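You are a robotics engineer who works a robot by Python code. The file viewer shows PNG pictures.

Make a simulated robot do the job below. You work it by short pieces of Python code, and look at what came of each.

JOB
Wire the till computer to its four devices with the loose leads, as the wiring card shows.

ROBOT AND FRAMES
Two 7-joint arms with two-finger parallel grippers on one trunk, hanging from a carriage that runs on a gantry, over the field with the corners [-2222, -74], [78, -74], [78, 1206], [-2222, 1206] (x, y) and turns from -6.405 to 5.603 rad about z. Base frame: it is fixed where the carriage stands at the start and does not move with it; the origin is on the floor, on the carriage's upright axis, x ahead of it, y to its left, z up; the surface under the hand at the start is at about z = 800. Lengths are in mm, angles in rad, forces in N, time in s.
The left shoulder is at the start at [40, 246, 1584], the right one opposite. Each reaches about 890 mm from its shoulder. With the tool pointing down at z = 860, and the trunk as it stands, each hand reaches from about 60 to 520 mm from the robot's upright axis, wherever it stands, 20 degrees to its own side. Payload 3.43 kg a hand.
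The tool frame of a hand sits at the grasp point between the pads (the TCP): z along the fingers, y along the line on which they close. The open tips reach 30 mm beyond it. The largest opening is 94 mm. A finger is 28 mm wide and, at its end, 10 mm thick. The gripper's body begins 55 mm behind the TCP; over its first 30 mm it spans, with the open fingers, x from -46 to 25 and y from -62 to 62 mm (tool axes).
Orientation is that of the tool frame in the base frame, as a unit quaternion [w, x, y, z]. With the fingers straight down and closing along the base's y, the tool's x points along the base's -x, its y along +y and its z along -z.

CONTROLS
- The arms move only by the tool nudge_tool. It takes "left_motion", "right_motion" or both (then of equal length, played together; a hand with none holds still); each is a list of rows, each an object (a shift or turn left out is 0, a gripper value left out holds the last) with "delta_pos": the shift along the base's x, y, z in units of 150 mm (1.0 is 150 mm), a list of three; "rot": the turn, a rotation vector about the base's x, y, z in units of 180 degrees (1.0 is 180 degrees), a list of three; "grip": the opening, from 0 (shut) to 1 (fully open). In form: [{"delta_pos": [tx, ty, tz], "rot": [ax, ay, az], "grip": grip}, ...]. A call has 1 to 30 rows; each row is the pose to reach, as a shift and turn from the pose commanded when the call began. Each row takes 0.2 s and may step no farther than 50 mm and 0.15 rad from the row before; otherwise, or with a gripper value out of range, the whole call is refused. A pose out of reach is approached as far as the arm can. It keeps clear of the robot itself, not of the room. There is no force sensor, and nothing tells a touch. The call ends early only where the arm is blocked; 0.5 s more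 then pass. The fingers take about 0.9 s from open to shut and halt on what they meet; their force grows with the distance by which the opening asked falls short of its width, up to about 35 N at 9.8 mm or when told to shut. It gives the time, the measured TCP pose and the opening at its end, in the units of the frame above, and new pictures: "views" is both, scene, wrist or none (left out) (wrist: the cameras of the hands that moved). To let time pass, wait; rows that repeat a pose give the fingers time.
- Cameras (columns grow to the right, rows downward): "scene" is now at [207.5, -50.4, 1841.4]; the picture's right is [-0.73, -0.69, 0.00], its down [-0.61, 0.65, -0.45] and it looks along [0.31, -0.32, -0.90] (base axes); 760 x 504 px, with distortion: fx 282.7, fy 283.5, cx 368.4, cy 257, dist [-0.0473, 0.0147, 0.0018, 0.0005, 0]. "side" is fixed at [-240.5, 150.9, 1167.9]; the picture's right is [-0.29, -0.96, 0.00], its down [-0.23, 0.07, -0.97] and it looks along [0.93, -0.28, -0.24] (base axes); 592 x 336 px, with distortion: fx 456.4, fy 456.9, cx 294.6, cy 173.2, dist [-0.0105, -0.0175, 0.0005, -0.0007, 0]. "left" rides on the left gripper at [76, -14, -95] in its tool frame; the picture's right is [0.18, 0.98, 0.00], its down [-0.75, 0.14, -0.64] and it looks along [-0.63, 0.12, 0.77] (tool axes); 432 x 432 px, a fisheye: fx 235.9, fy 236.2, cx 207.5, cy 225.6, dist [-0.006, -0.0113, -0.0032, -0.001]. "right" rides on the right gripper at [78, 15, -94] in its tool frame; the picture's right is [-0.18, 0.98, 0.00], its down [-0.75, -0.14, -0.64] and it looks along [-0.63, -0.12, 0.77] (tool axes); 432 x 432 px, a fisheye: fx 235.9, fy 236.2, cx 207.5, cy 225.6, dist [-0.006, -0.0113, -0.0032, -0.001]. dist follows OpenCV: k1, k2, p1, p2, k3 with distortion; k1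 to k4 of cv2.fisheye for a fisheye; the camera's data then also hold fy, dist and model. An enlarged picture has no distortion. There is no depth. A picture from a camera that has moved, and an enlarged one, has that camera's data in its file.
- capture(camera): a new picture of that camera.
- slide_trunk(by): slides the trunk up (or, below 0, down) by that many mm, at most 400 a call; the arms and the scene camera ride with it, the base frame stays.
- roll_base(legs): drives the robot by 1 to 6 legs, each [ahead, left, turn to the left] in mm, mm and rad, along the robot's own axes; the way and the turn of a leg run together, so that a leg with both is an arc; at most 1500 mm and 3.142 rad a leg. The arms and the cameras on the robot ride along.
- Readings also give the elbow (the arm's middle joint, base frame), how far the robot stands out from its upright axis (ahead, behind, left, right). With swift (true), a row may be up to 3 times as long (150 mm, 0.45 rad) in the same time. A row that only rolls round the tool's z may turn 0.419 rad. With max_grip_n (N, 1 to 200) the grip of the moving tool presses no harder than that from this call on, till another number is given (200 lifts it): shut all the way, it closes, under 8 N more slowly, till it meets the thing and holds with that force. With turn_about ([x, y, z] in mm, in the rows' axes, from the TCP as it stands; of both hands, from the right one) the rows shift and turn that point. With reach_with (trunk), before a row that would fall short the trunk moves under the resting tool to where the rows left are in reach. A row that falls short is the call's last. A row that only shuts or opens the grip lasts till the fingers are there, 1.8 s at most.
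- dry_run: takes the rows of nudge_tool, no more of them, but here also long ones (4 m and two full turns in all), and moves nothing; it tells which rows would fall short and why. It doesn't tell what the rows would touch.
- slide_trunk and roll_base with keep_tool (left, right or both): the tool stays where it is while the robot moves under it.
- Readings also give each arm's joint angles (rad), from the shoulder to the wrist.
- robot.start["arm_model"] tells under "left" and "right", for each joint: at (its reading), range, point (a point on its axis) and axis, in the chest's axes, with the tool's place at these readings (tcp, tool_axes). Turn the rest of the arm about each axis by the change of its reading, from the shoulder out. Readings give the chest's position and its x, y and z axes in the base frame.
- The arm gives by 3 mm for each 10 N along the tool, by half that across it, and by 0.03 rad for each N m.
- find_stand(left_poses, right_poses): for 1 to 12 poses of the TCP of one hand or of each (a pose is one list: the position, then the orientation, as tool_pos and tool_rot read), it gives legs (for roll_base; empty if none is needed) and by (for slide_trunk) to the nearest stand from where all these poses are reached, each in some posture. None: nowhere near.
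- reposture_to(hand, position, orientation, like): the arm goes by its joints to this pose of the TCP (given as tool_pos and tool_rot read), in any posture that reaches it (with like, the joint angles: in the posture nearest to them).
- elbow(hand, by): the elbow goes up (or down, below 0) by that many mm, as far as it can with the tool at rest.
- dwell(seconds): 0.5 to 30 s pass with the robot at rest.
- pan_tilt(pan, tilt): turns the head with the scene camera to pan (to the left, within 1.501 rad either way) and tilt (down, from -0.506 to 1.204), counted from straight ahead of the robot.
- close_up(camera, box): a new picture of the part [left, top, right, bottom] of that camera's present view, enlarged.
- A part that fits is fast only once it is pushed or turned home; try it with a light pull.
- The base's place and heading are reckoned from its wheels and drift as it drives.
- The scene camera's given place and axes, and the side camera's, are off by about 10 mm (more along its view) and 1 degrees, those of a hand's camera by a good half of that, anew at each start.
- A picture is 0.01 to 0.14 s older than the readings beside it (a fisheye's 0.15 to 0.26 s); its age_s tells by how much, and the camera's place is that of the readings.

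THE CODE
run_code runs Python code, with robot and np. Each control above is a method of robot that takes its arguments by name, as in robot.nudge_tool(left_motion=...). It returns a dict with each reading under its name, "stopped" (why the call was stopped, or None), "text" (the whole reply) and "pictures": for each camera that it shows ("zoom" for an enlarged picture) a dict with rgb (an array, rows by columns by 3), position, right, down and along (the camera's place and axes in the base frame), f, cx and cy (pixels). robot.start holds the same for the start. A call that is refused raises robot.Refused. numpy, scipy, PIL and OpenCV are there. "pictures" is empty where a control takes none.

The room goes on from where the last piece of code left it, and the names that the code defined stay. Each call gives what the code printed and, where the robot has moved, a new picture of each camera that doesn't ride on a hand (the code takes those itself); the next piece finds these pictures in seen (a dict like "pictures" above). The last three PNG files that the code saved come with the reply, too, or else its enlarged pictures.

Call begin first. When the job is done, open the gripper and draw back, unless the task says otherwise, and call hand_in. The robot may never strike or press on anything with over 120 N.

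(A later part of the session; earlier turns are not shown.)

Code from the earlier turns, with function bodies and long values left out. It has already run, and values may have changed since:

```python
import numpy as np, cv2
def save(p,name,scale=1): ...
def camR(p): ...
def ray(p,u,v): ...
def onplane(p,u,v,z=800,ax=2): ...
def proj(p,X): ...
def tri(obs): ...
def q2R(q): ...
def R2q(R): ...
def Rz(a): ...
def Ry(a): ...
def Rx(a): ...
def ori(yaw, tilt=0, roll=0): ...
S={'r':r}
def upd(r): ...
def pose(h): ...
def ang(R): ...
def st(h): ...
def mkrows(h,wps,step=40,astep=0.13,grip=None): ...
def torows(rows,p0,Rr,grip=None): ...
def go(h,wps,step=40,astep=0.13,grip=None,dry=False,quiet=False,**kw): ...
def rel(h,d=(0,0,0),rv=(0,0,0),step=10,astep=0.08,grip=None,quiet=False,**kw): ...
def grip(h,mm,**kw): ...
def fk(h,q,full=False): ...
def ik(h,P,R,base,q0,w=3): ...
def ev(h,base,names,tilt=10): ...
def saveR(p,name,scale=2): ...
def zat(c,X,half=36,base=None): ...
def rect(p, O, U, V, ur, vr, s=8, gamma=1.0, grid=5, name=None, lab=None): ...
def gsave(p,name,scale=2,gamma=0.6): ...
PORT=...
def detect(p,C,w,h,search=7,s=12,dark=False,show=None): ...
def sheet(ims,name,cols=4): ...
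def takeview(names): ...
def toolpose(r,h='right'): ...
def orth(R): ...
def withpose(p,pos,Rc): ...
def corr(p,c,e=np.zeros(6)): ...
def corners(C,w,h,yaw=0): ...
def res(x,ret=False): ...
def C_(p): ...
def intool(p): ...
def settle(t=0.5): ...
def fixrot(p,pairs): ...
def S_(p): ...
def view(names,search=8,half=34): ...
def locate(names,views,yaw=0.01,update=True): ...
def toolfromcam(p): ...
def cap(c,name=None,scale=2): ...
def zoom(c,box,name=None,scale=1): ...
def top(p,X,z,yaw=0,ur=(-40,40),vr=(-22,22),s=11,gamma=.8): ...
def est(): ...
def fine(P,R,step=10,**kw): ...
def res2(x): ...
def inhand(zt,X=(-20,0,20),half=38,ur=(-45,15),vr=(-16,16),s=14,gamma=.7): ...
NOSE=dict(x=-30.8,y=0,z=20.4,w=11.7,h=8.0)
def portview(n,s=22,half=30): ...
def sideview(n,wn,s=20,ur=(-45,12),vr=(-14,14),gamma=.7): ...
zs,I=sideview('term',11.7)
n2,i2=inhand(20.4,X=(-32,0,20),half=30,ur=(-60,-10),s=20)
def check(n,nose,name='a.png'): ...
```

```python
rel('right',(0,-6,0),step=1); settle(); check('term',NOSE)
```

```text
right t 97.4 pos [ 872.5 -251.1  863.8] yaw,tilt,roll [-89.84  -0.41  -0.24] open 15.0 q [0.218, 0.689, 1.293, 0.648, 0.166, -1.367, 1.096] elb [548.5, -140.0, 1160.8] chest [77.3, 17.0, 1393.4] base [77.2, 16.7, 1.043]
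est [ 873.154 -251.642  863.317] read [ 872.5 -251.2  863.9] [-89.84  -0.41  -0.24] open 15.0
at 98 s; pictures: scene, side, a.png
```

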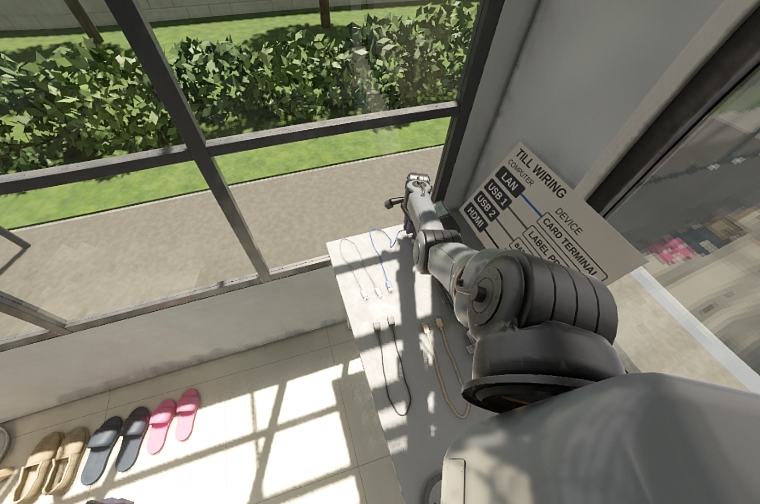

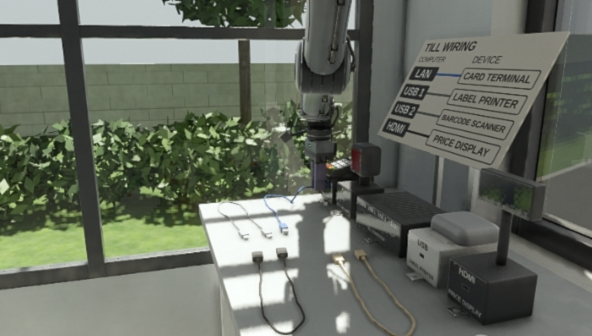

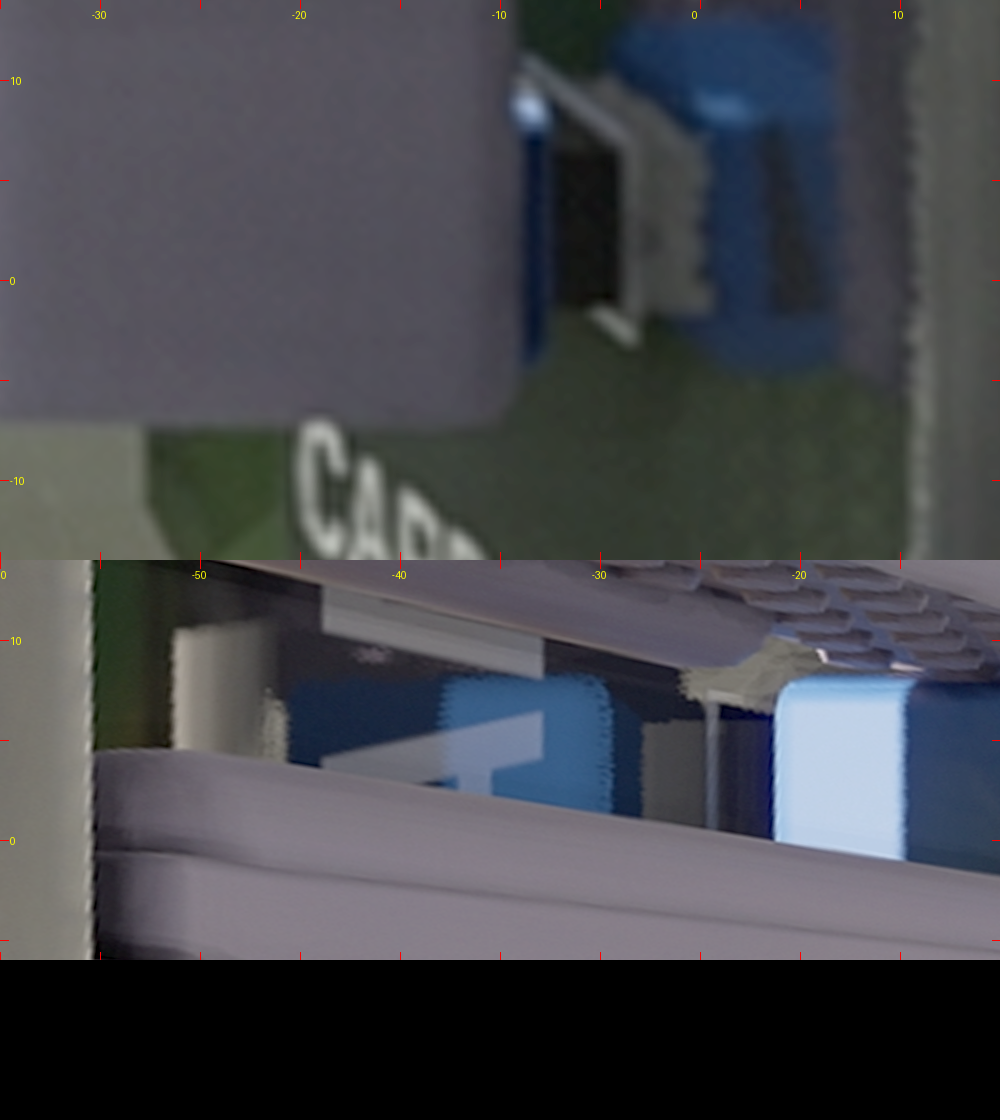

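```python
rel('right',(0,-3,0),step=1); settle(); check('term',NOSE)
```

```text
right t 98.7 pos [ 872.3 -256.2  862.8] yaw,tilt,roll [-89.84  -0.41  -0.4 ] open 15.0 q [0.216, 0.7, 1.295, 0.63, 0.162, -1.363, 1.094] elb [551.6, -147.4, 1164.3] chest [77.4, 16.7, 1393.5] base [77.2, 16.6, 1.041]
est [ 872.897 -256.815  863.651] read [ 872.3 -256.2  862.8] [-89.84  -0.24  -0.4 ] open 15.0
at 99 s; pictures: scene, side, a.png
```

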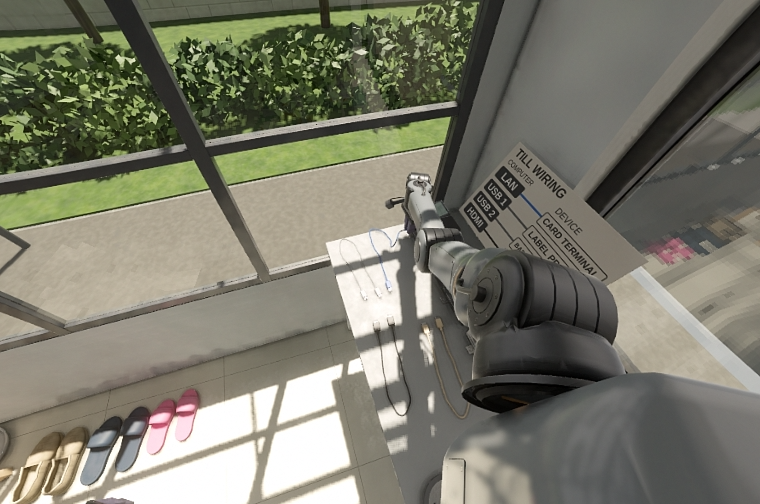

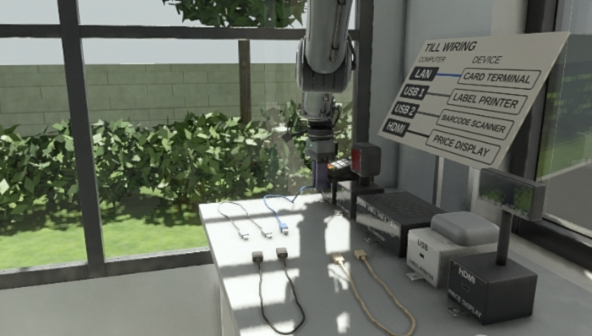

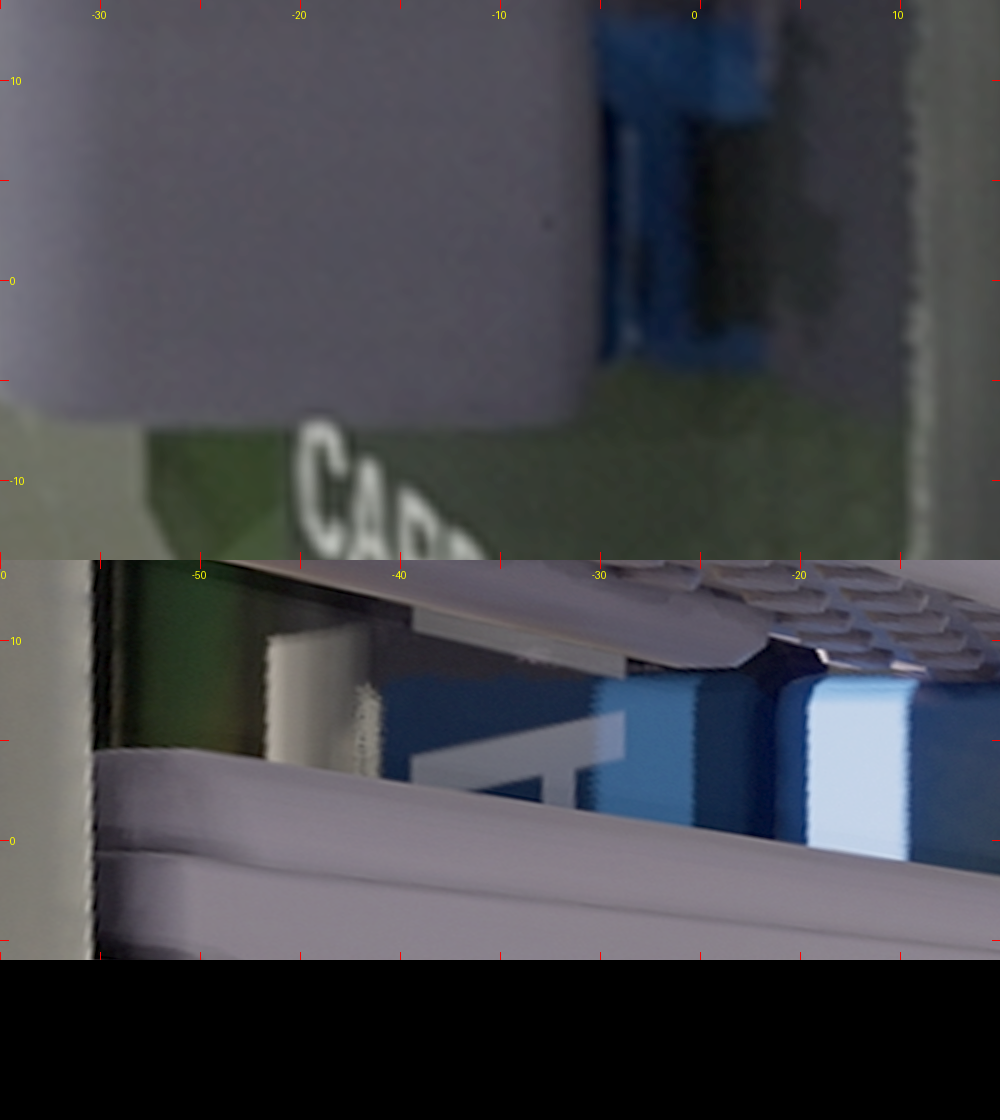

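```python
rel('right',(0,7.2,0),step=1.5); settle(); check('term',NOSE)
```

```text
right t 100.3 pos [ 872.3 -256.1  862.6] yaw,tilt,roll [-89.84   0.08  -0.41] open 15.0 q [0.218, 0.693, 1.285, 0.641, 0.169, -1.361, 1.098] elb [550.4, -142.6, 1159.6] chest [78.6, 13.9, 1394.5] base [77.2, 16.5, 1.041]
est [ 872.721 -255.914  862.497] read [ 872.3 -256.   862.6] [-89.84   0.08  -0.41] open 15.0
at 101 s; pictures: scene, side, a.png
```

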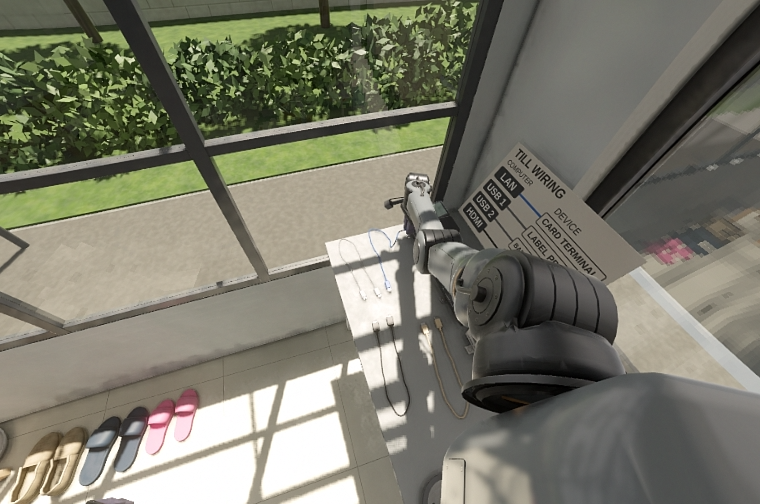

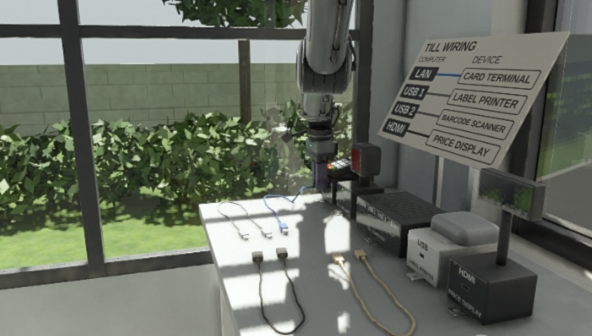

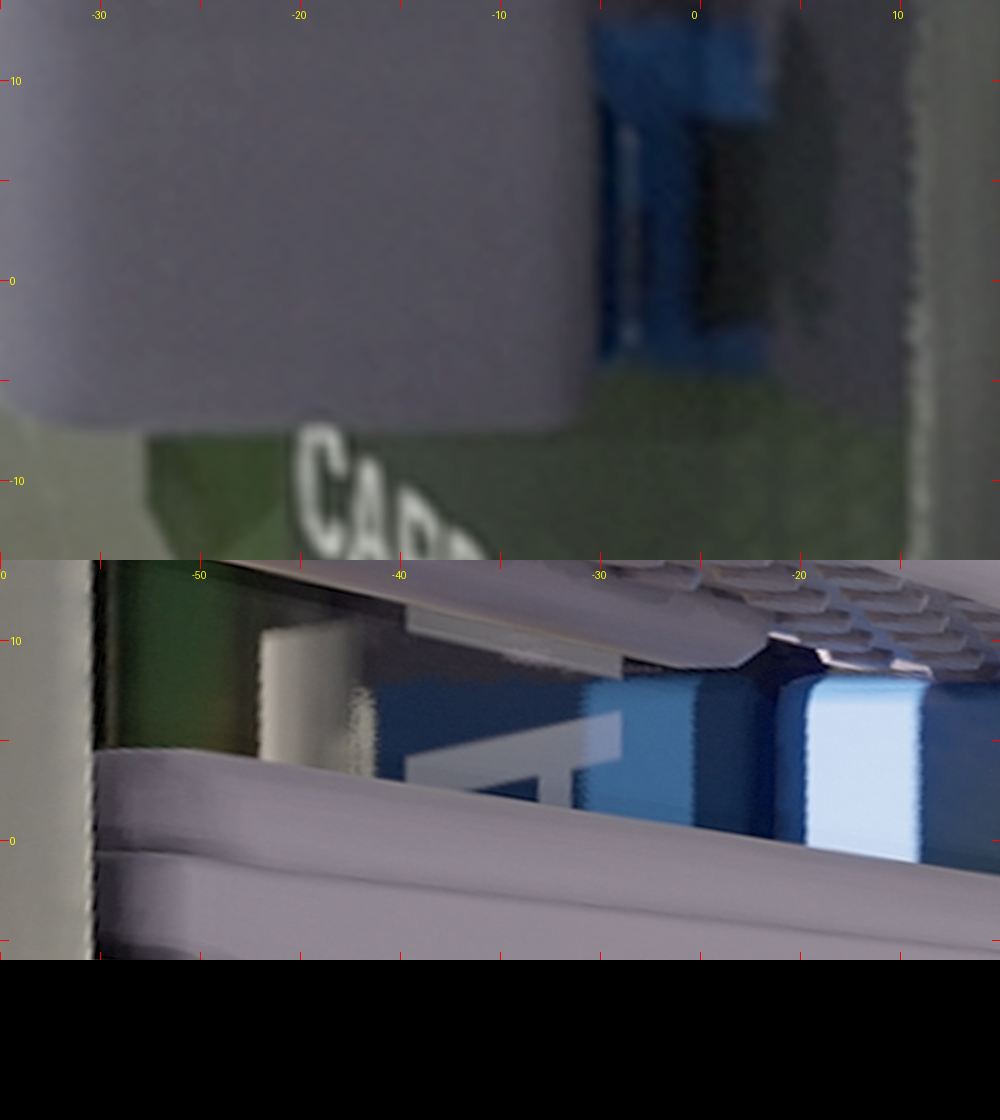

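```python
rel('right',(0,-2.4,0),step=1.5,quiet=True)
grip('right',34); settle(0.5)
rel('right',(0,4,25),step=6,quiet=True)
rel('right',(-10,45,15),step=15); settle()
b=C_(cap('right','a.png')); z_=zat('right',PORT['term'][0]+[0,12,0],40,b); gsave(z_,'b.png',2,.7)
zs,I=sideview('term',11.7,ur=(-45,15),s=16); I.save('c.png')
```

```text
right t 102.4 pos [ 872.3 -256.2  862.5] yaw,tilt,roll [-89.84   0.08  -0.41] open 33.9 q [0.216, 0.693, 1.285, 0.641, 0.169, -1.361, 1.098] elb [547.4, -141.2, 1160.8] chest [78.6, 14.2, 1394.5] base [77.2, 16.6, 1.041]
right t 105.5 pos [ 863.3 -206.7  904. ] yaw,tilt,roll [-89.84   0.08  -0.41] open 33.9 q [0.202, 0.541, 1.185, 0.993, 0.258, -1.571, 1.115] elb [518.9, -114.0, 1126.8] chest [78.6, 14.3, 1394.5] base [77.2, 16.6, 1.041]
at 106 s; pictures: scene, side, a.png, b.png, c.png
```

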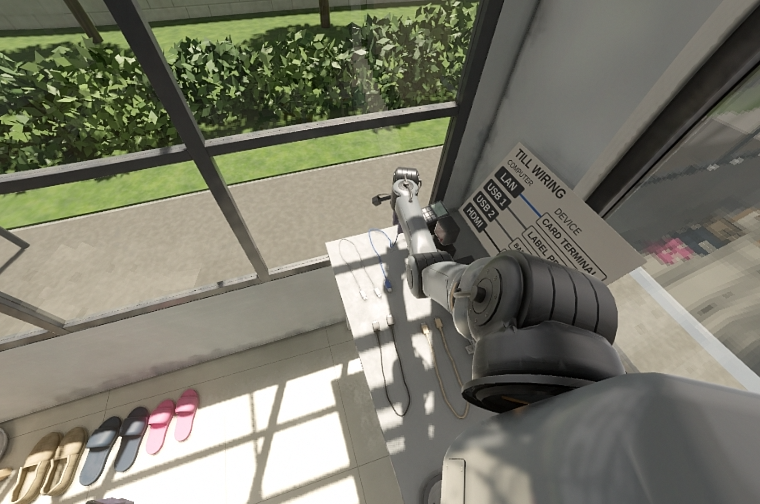

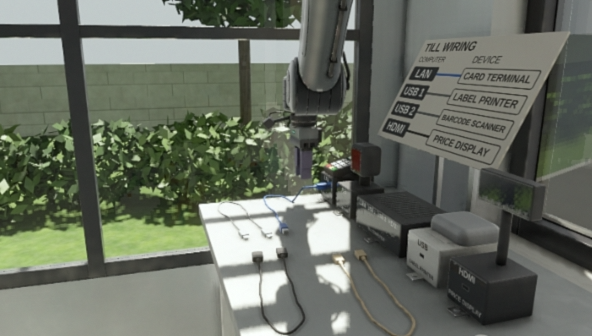

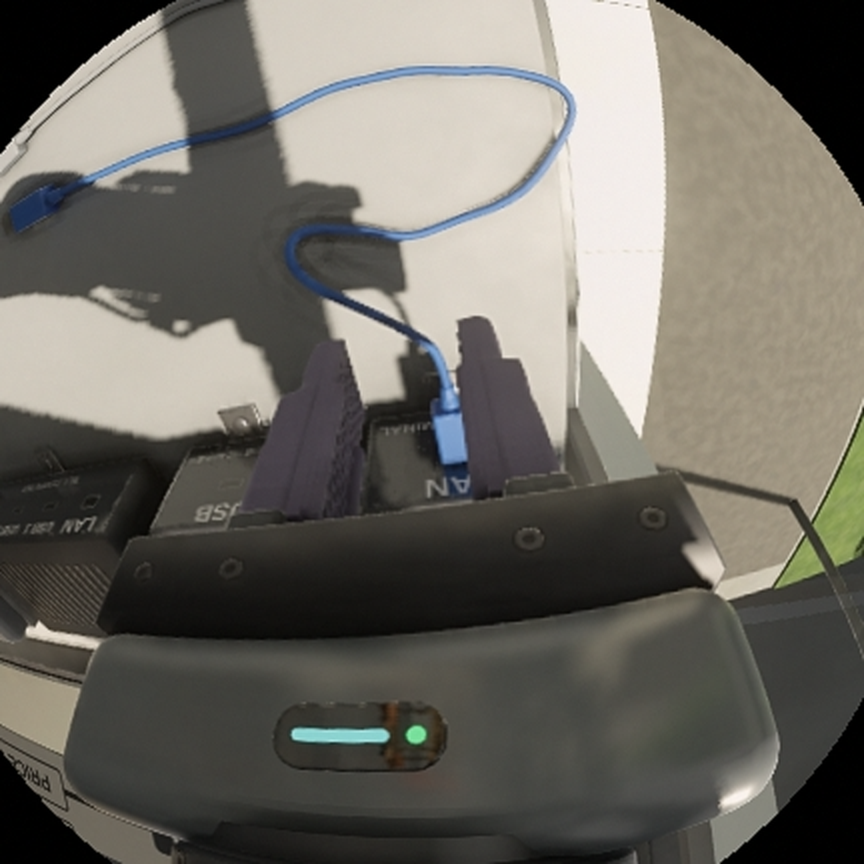

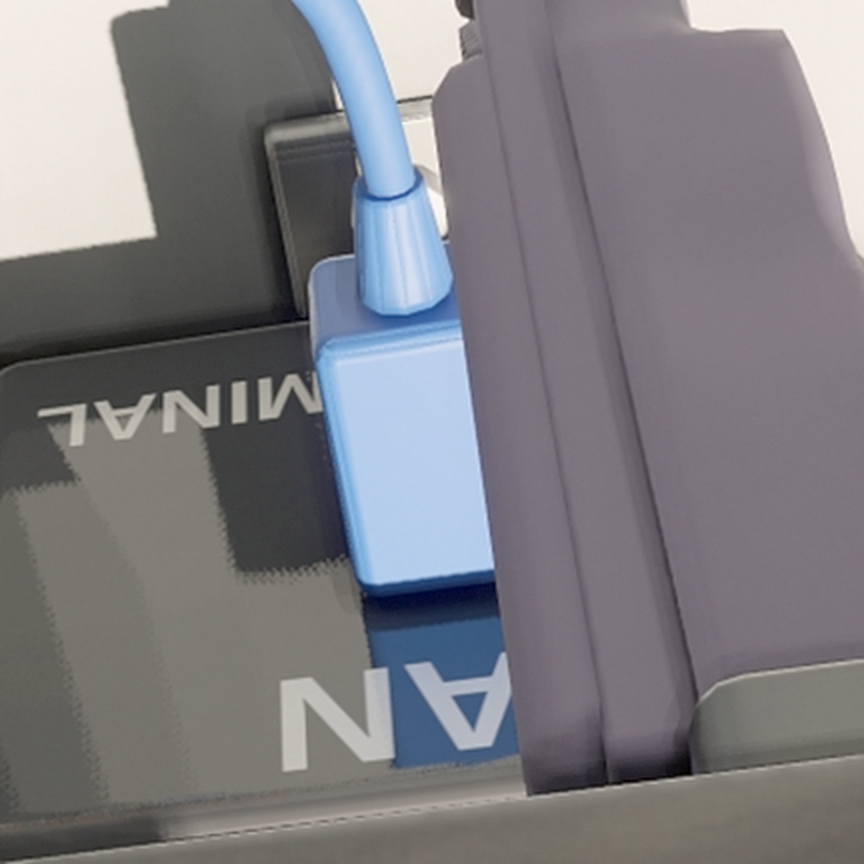

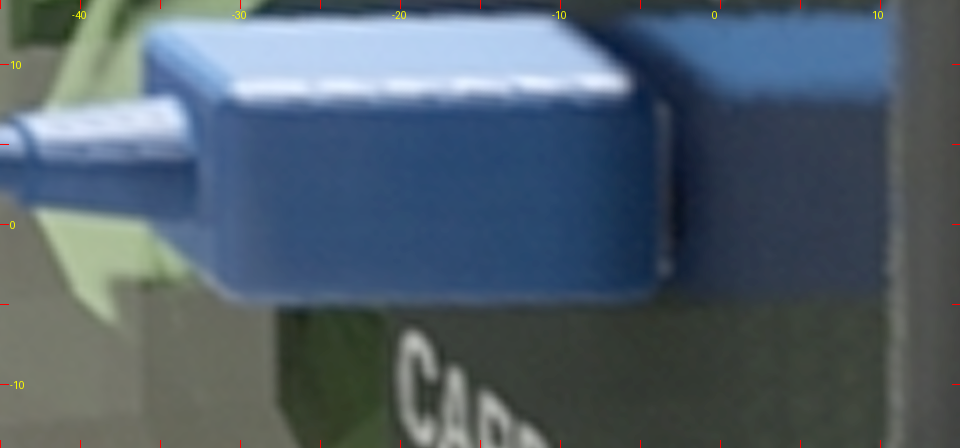

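```python
go('right',[((780,-150,910),ori(-130)),((694,-101,870),ori(-182))],step=30); settle()
G=np.array([692,-101,830.]); 
def plugview(G,yaw,ztop,name='b.png',half=44):
    b=C_(cap('right')); d=np.array([np.cos(np.radians(yaw)),np.sin(np.radians(yaw)),0])
    z_=C_(zat('right',np.r_[G[:2],ztop]+6*d,half,b)); I=top(z_,G,ztop,yaw-180)
    if name: I.save(name)
    print('est',est()[0]); return I
plugview(G,-182,812.3); cap('right','a.png');
```

```text
right t 109.0 pos [ 693.5 -101.6  868.9] yaw,tilt,roll [177.82  -0.23  -0.  ] open 33.9 q [-0.065, 0.119, 0.819, 1.599, 1.091, -1.712, 2.323] elb [365.7, -109.6, 1060.1] chest [78.6, 14.2, 1394.7] base [77.2, 16.6, 1.041]
est [ 694.249 -101.134  870.109]
at 109 s; pictures: scene, side, b.png, a.png
```

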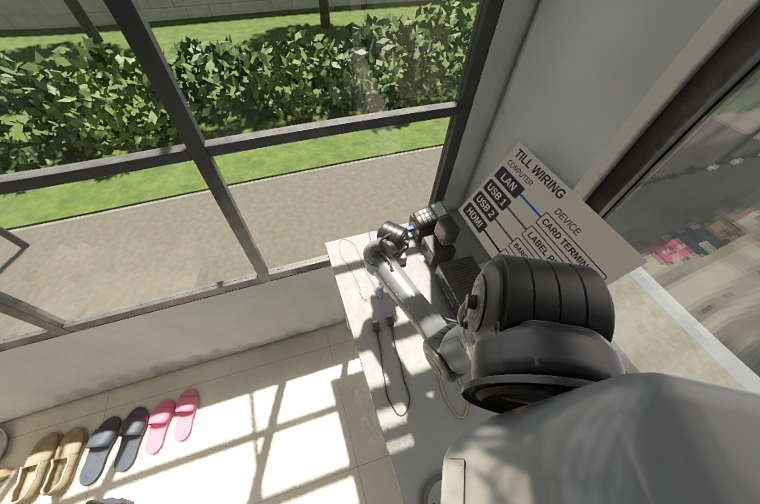

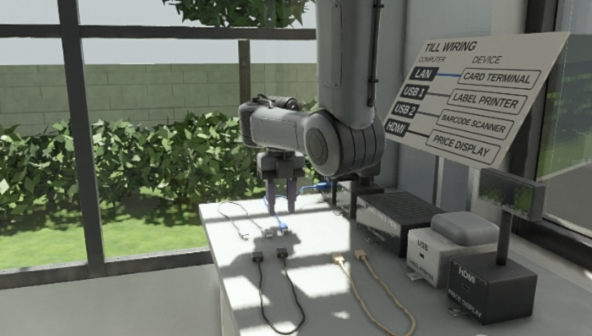

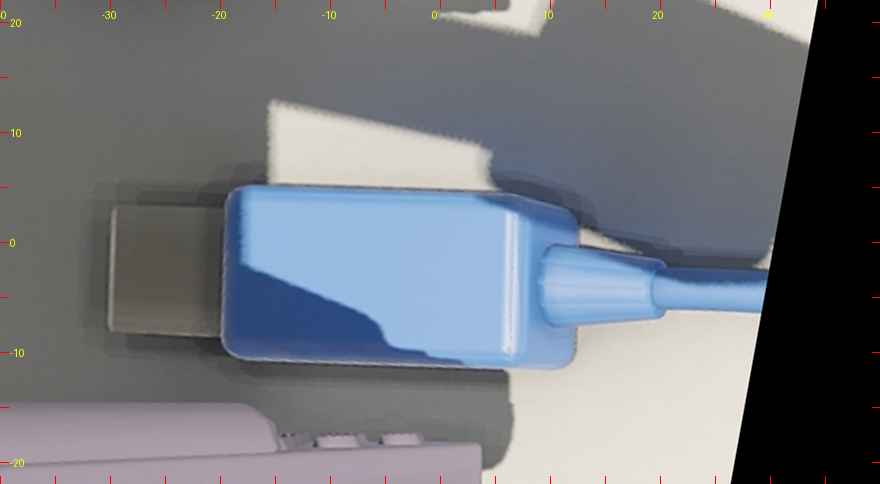

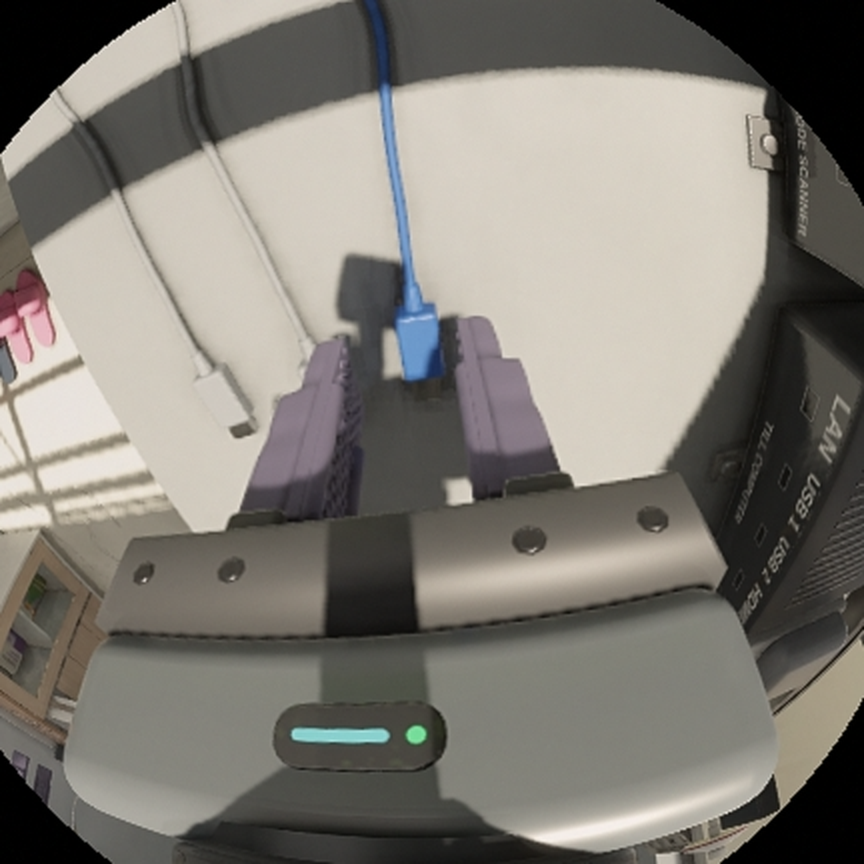

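```python
G=np.array([691.8,-104.2,830.4]); 
e=est(); d=G-e[0]; rel('right',(d[0],d[1],-15),(0,0,-183.8+360-ang(e[1])[0]),step=8); print(est()[0])
rel('right',(0,0,-20),step=6); settle(); plugview(G,-183.8,812.3);
```

```text
right t 110.2 pos [ 691.9 -104.5  854.6] yaw,tilt,roll [176.1   -0.12   0.11] open 33.9 q [-0.021, 0.089, 0.871, 1.557, 1.089, -1.653, 2.297] elb [363.3, -89.6, 1059.9] chest [78.6, 14.2, 1394.7] base [77.2, 16.6, 1.041]
[ 692.248 -104.492  855.121]
right t 111.3 pos [ 691.9 -103.8  834.5] yaw,tilt,roll [176.22  -0.11  -0.  ] open 33.9 q [0.049, 0.051, 0.955, 1.496, 1.051, -1.559, 2.248] elb [366.2, -65.5, 1057.6] chest [78.6, 14.4, 1394.7] base [77.2, 16.7, 1.041]
est [ 691.774 -104.438  834.649]
at 112 s; pictures: scene, side, b.png
```

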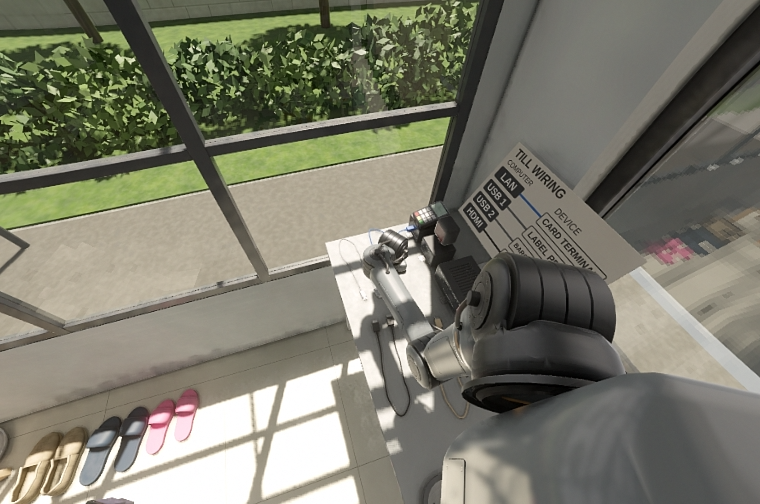

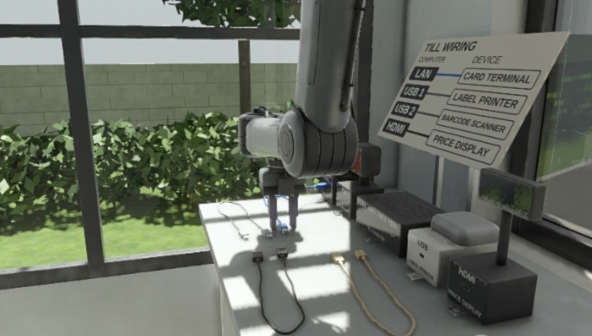

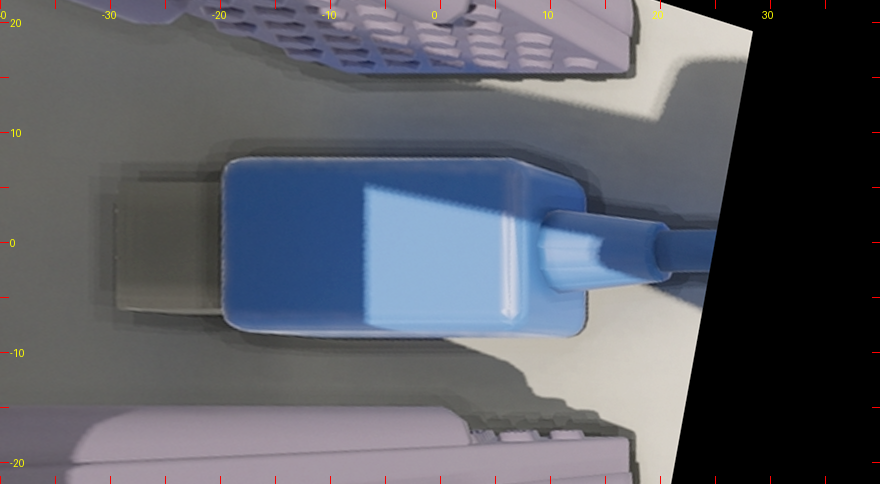

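```python
rel('right',(0,0,-4.2),step=2.5,quiet=True); grip('right',0); settle(); print(est()[0])
n0,i1=inhand(20.4)
rel('right',(0,0,45),step=9,quiet=True)
go('right',[((665,-125,890),ori(-140)),((650,-170,880),ori(-90)),((647.6,-215,864),ori(-90))],step=15,astep=0.08); settle()
n1,i2=inhand(20.4); sheet([i1,i2],'b.png',1)
fine((647.6,-228,863),ori(-90)); cap('right','c.png'); check('pc_lan',NOSE)
```

```text
right t 113.4 pos [ 692.2 -104.7  829.6] yaw,tilt,roll [176.22  -0.12   0.11] open 14.6 q [0.061, 0.045, 0.97, 1.485, 1.042, -1.539, 2.243] elb [366.6, -63.0, 1058.5] chest [78.6, 14.2, 1394.7] base [77.2, 16.6, 1.041]
[ 692.298 -104.859  830.204]
right t 121.1 pos [ 648.5 -213.7  863.9] yaw,tilt,roll [-90.16  -0.08   0.24] open 14.6 q [-0.058, -0.058, 1.309, 1.728, 0.449, -1.663, 0.866] elb [313.9, -90.1, 1055.7] chest [78.6, 14.2, 1394.7] base [77.2, 16.6, 1.041]
at [ 647.67  -228.66   863.035] [-89.75   0.02  -0.34] err [ 0.07  -0.66   0.035] open 14.6
est [ 647.67  -228.66   863.035] read [ 648.1 -228.6  863.3] [-89.84  -0.    -0.32] open 14.6
at 123 s; pictures: scene, side, b.png, c.png, a.png
```

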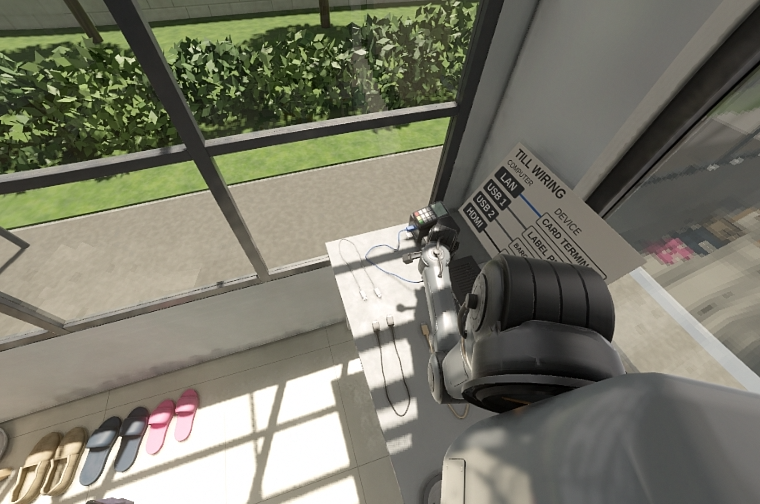

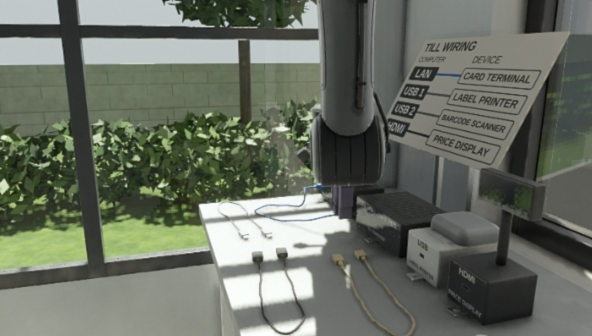

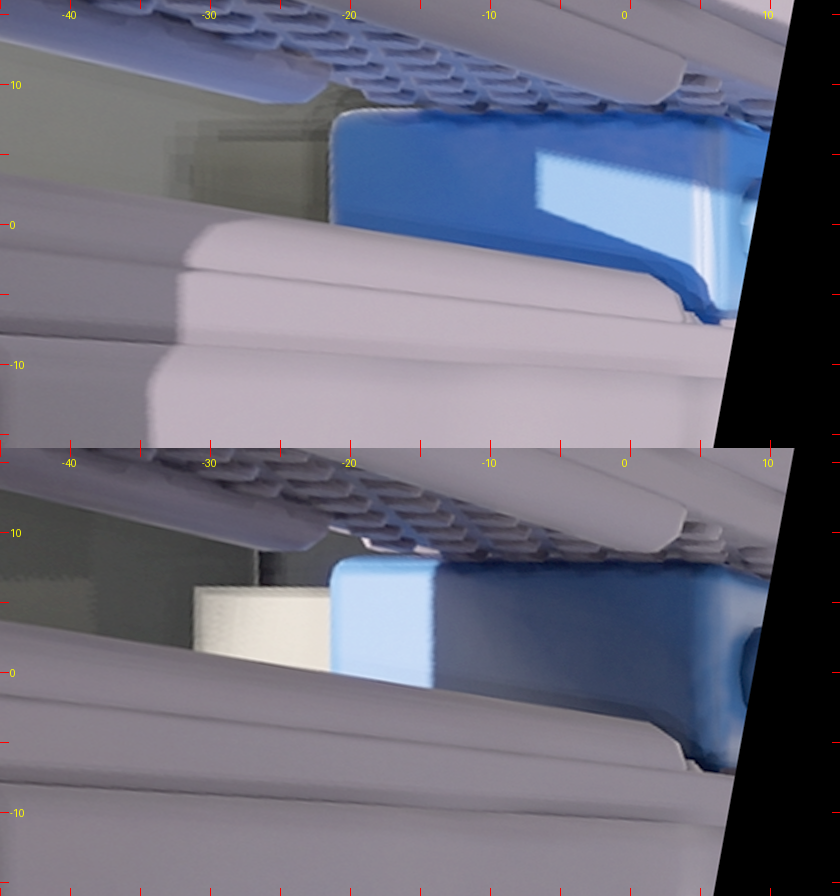

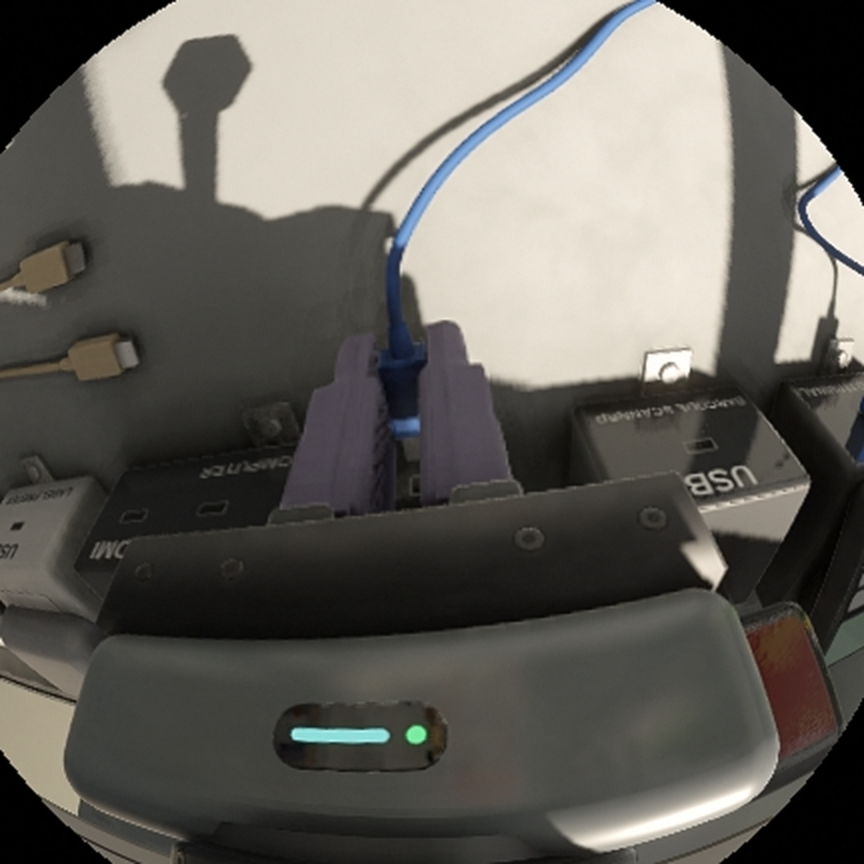

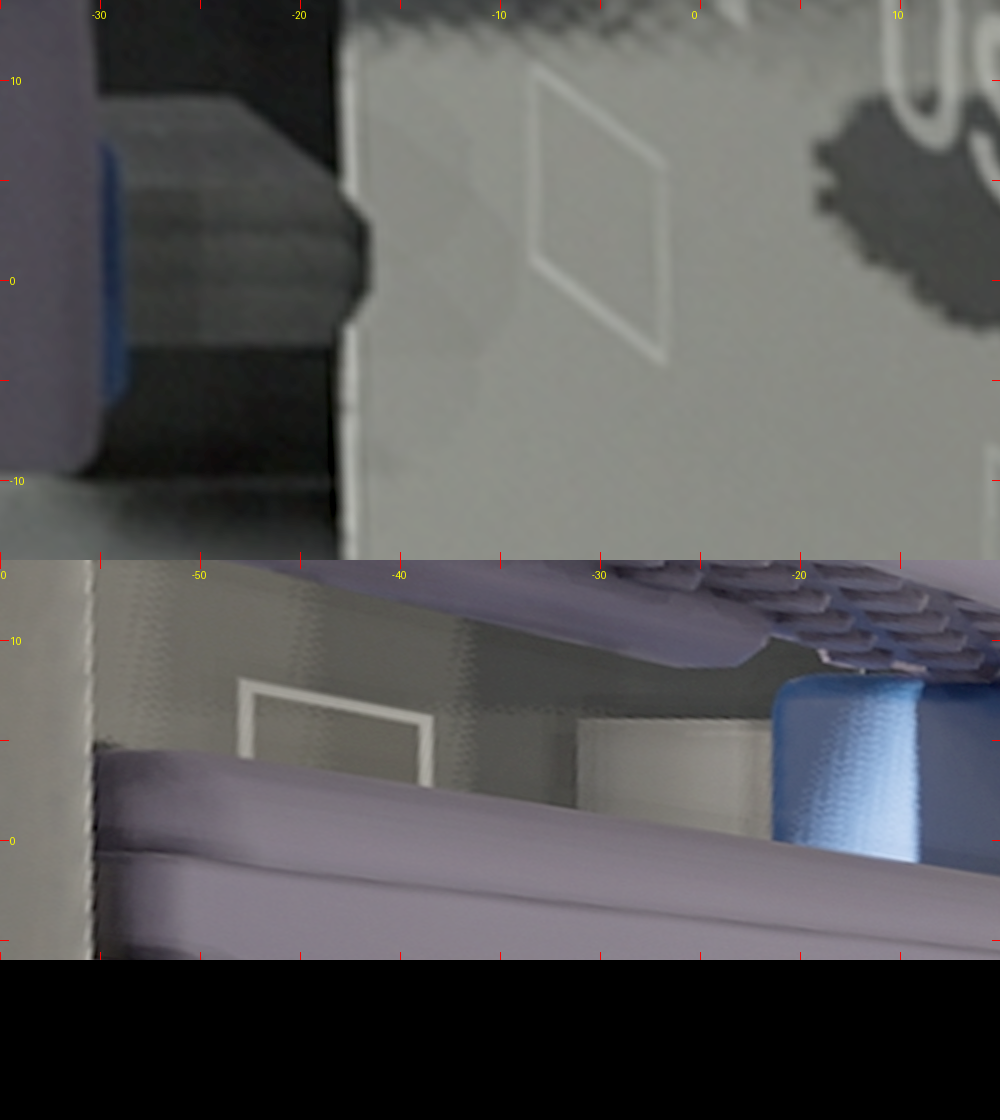

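```python
rel('right',(-0.55,-12.3,0.3),step=3); settle(); check('pc_lan',NOSE)
```

```text
right t 124.4 pos [ 648.1 -240.9  863.8] yaw,tilt,roll [-89.84  -0.    -0.32] open 14.6 q [-0.047, -0.03, 1.384, 1.689, 0.426, -1.667, 0.805] elb [325.5, -94.2, 1052.8] chest [78.6, 14.3, 1394.7] base [77.2, 16.6, 1.041]
est [ 648.202 -241.845  863.576] read [ 648.2 -241.   863.9] [-89.84  -0.    -0.32] open 14.6
at 125 s; pictures: scene, side, a.png
```

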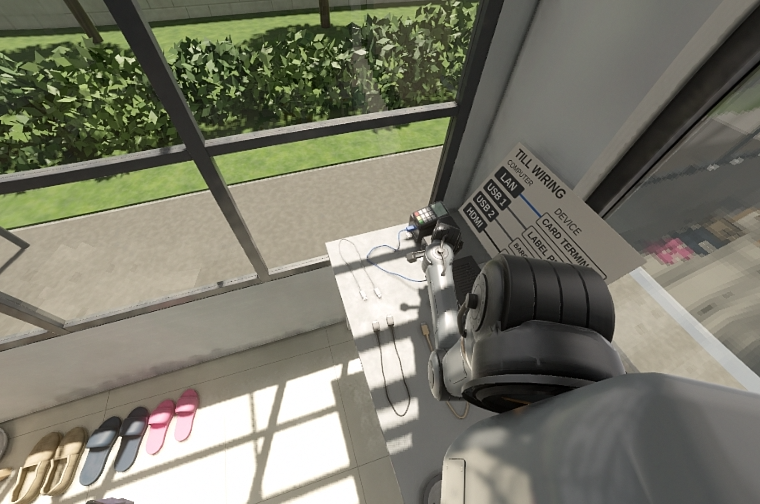

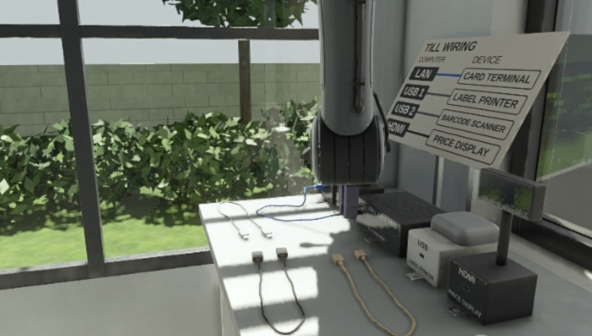

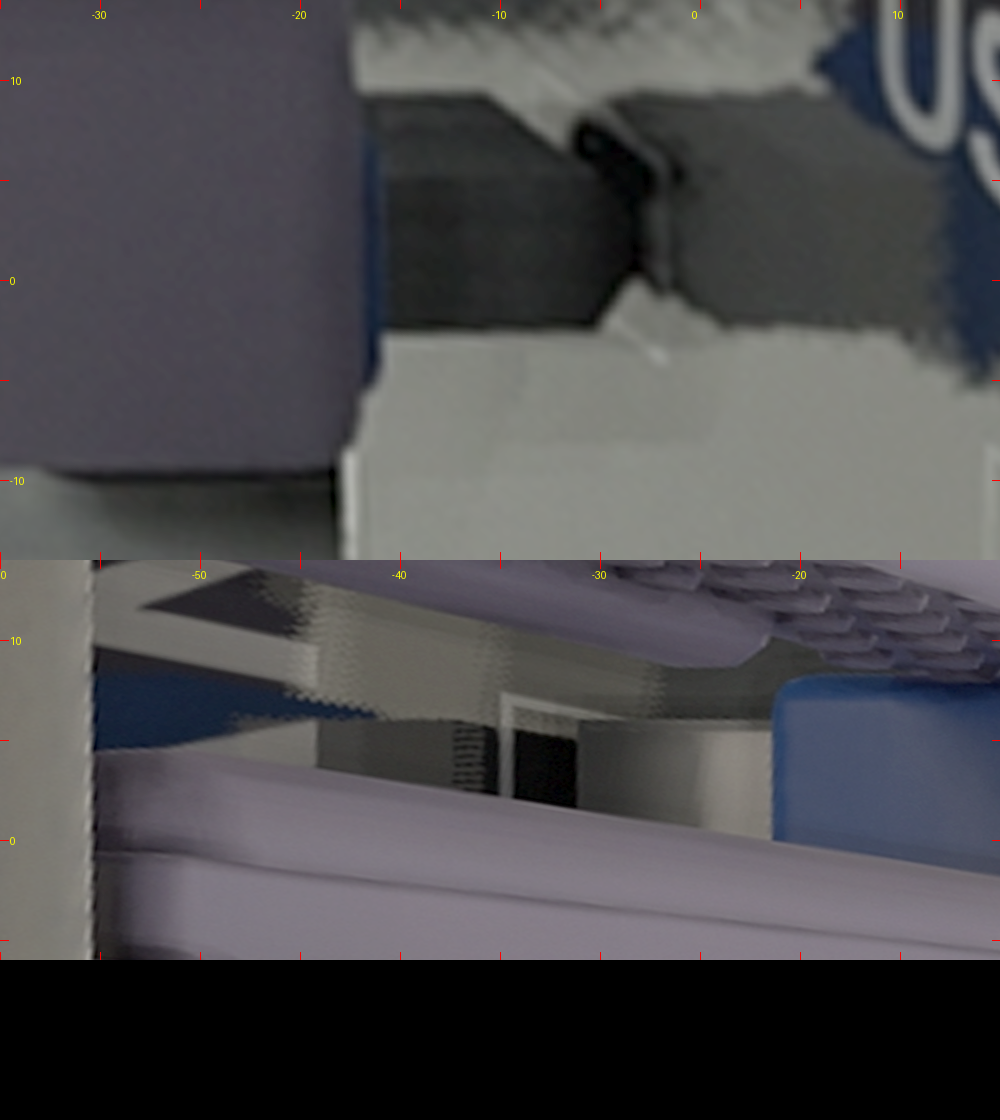

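```python
rel('right',(0,-17,0),step=1.3); settle(); check('pc_lan',NOSE)
```

```text
right t 127.9 pos [ 647.9 -250.2  863.6] yaw,tilt,roll [-89.67  -0.81  -0.48] open 14.6 q [-0.037, -0.012, 1.428, 1.67, 0.414, -1.674, 0.771] elb [331.0, -94.9, 1056.0] chest [78.1, 16.0, 1392.4] base [77.2, 16.7, 1.041]
est [ 647.85 -251.38  863.66] read [ 647.9 -250.2  863.6] [-89.67  -0.81  -0.48] open 14.6
at 128 s; pictures: scene, side, a.png
```

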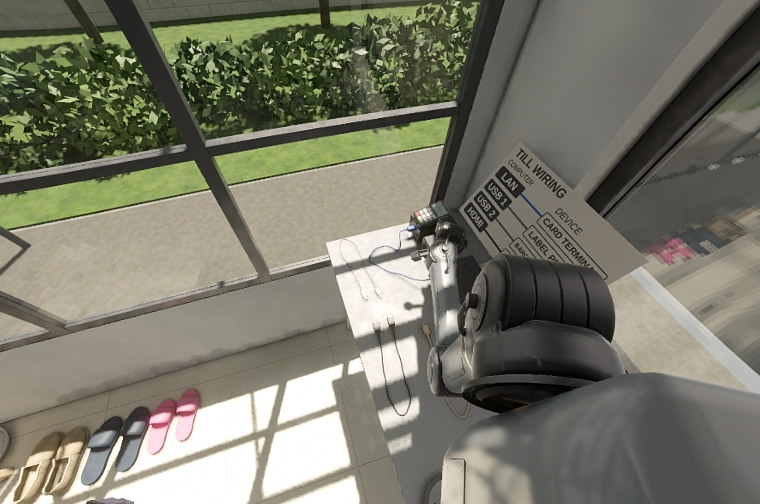

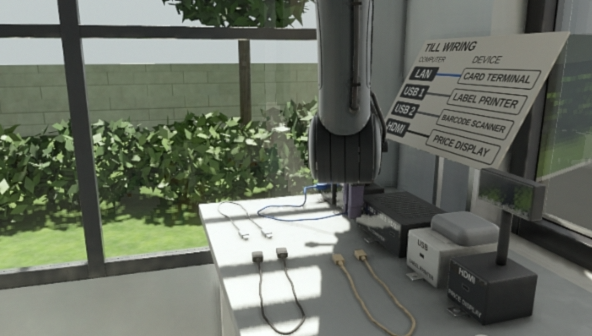

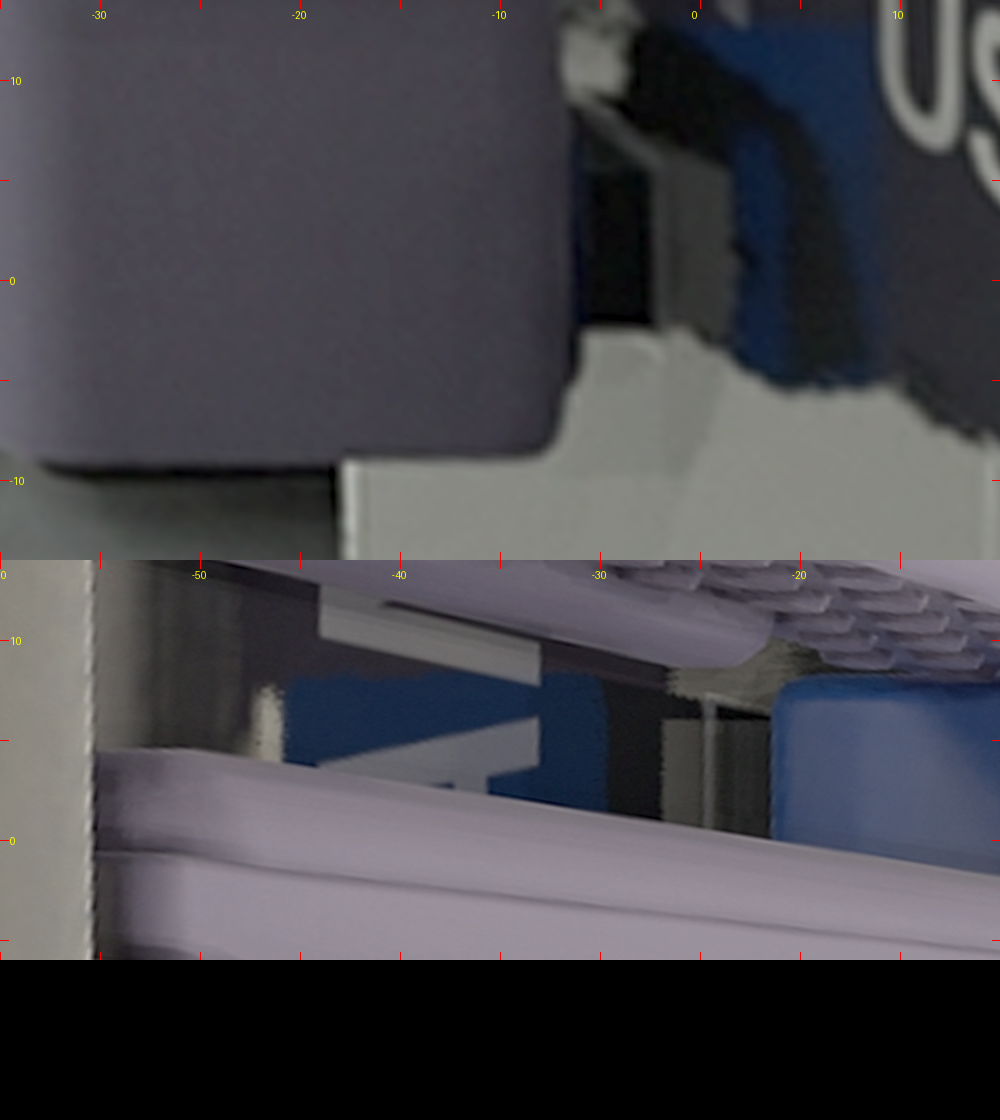

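```python
rel('right',(0,-3,0),step=1); settle(); check('pc_lan',NOSE)
```

```text
right t 129.2 pos [ 647.1 -255.7  864.5] yaw,tilt,roll [-89.67  -0.65  -0.48] open 14.6 q [-0.037, -0.007, 1.436, 1.665, 0.41, -1.672, 0.766] elb [330.6, -94.2, 1055.5] chest [78.0, 15.7, 1392.3] base [77.2, 16.6, 1.041]
est [ 647.651 -256.059  864.682] read [ 647.1 -255.7  864.5] [-89.67  -0.65  -0.48] open 14.6
at 130 s; pictures: scene, side, a.png
```

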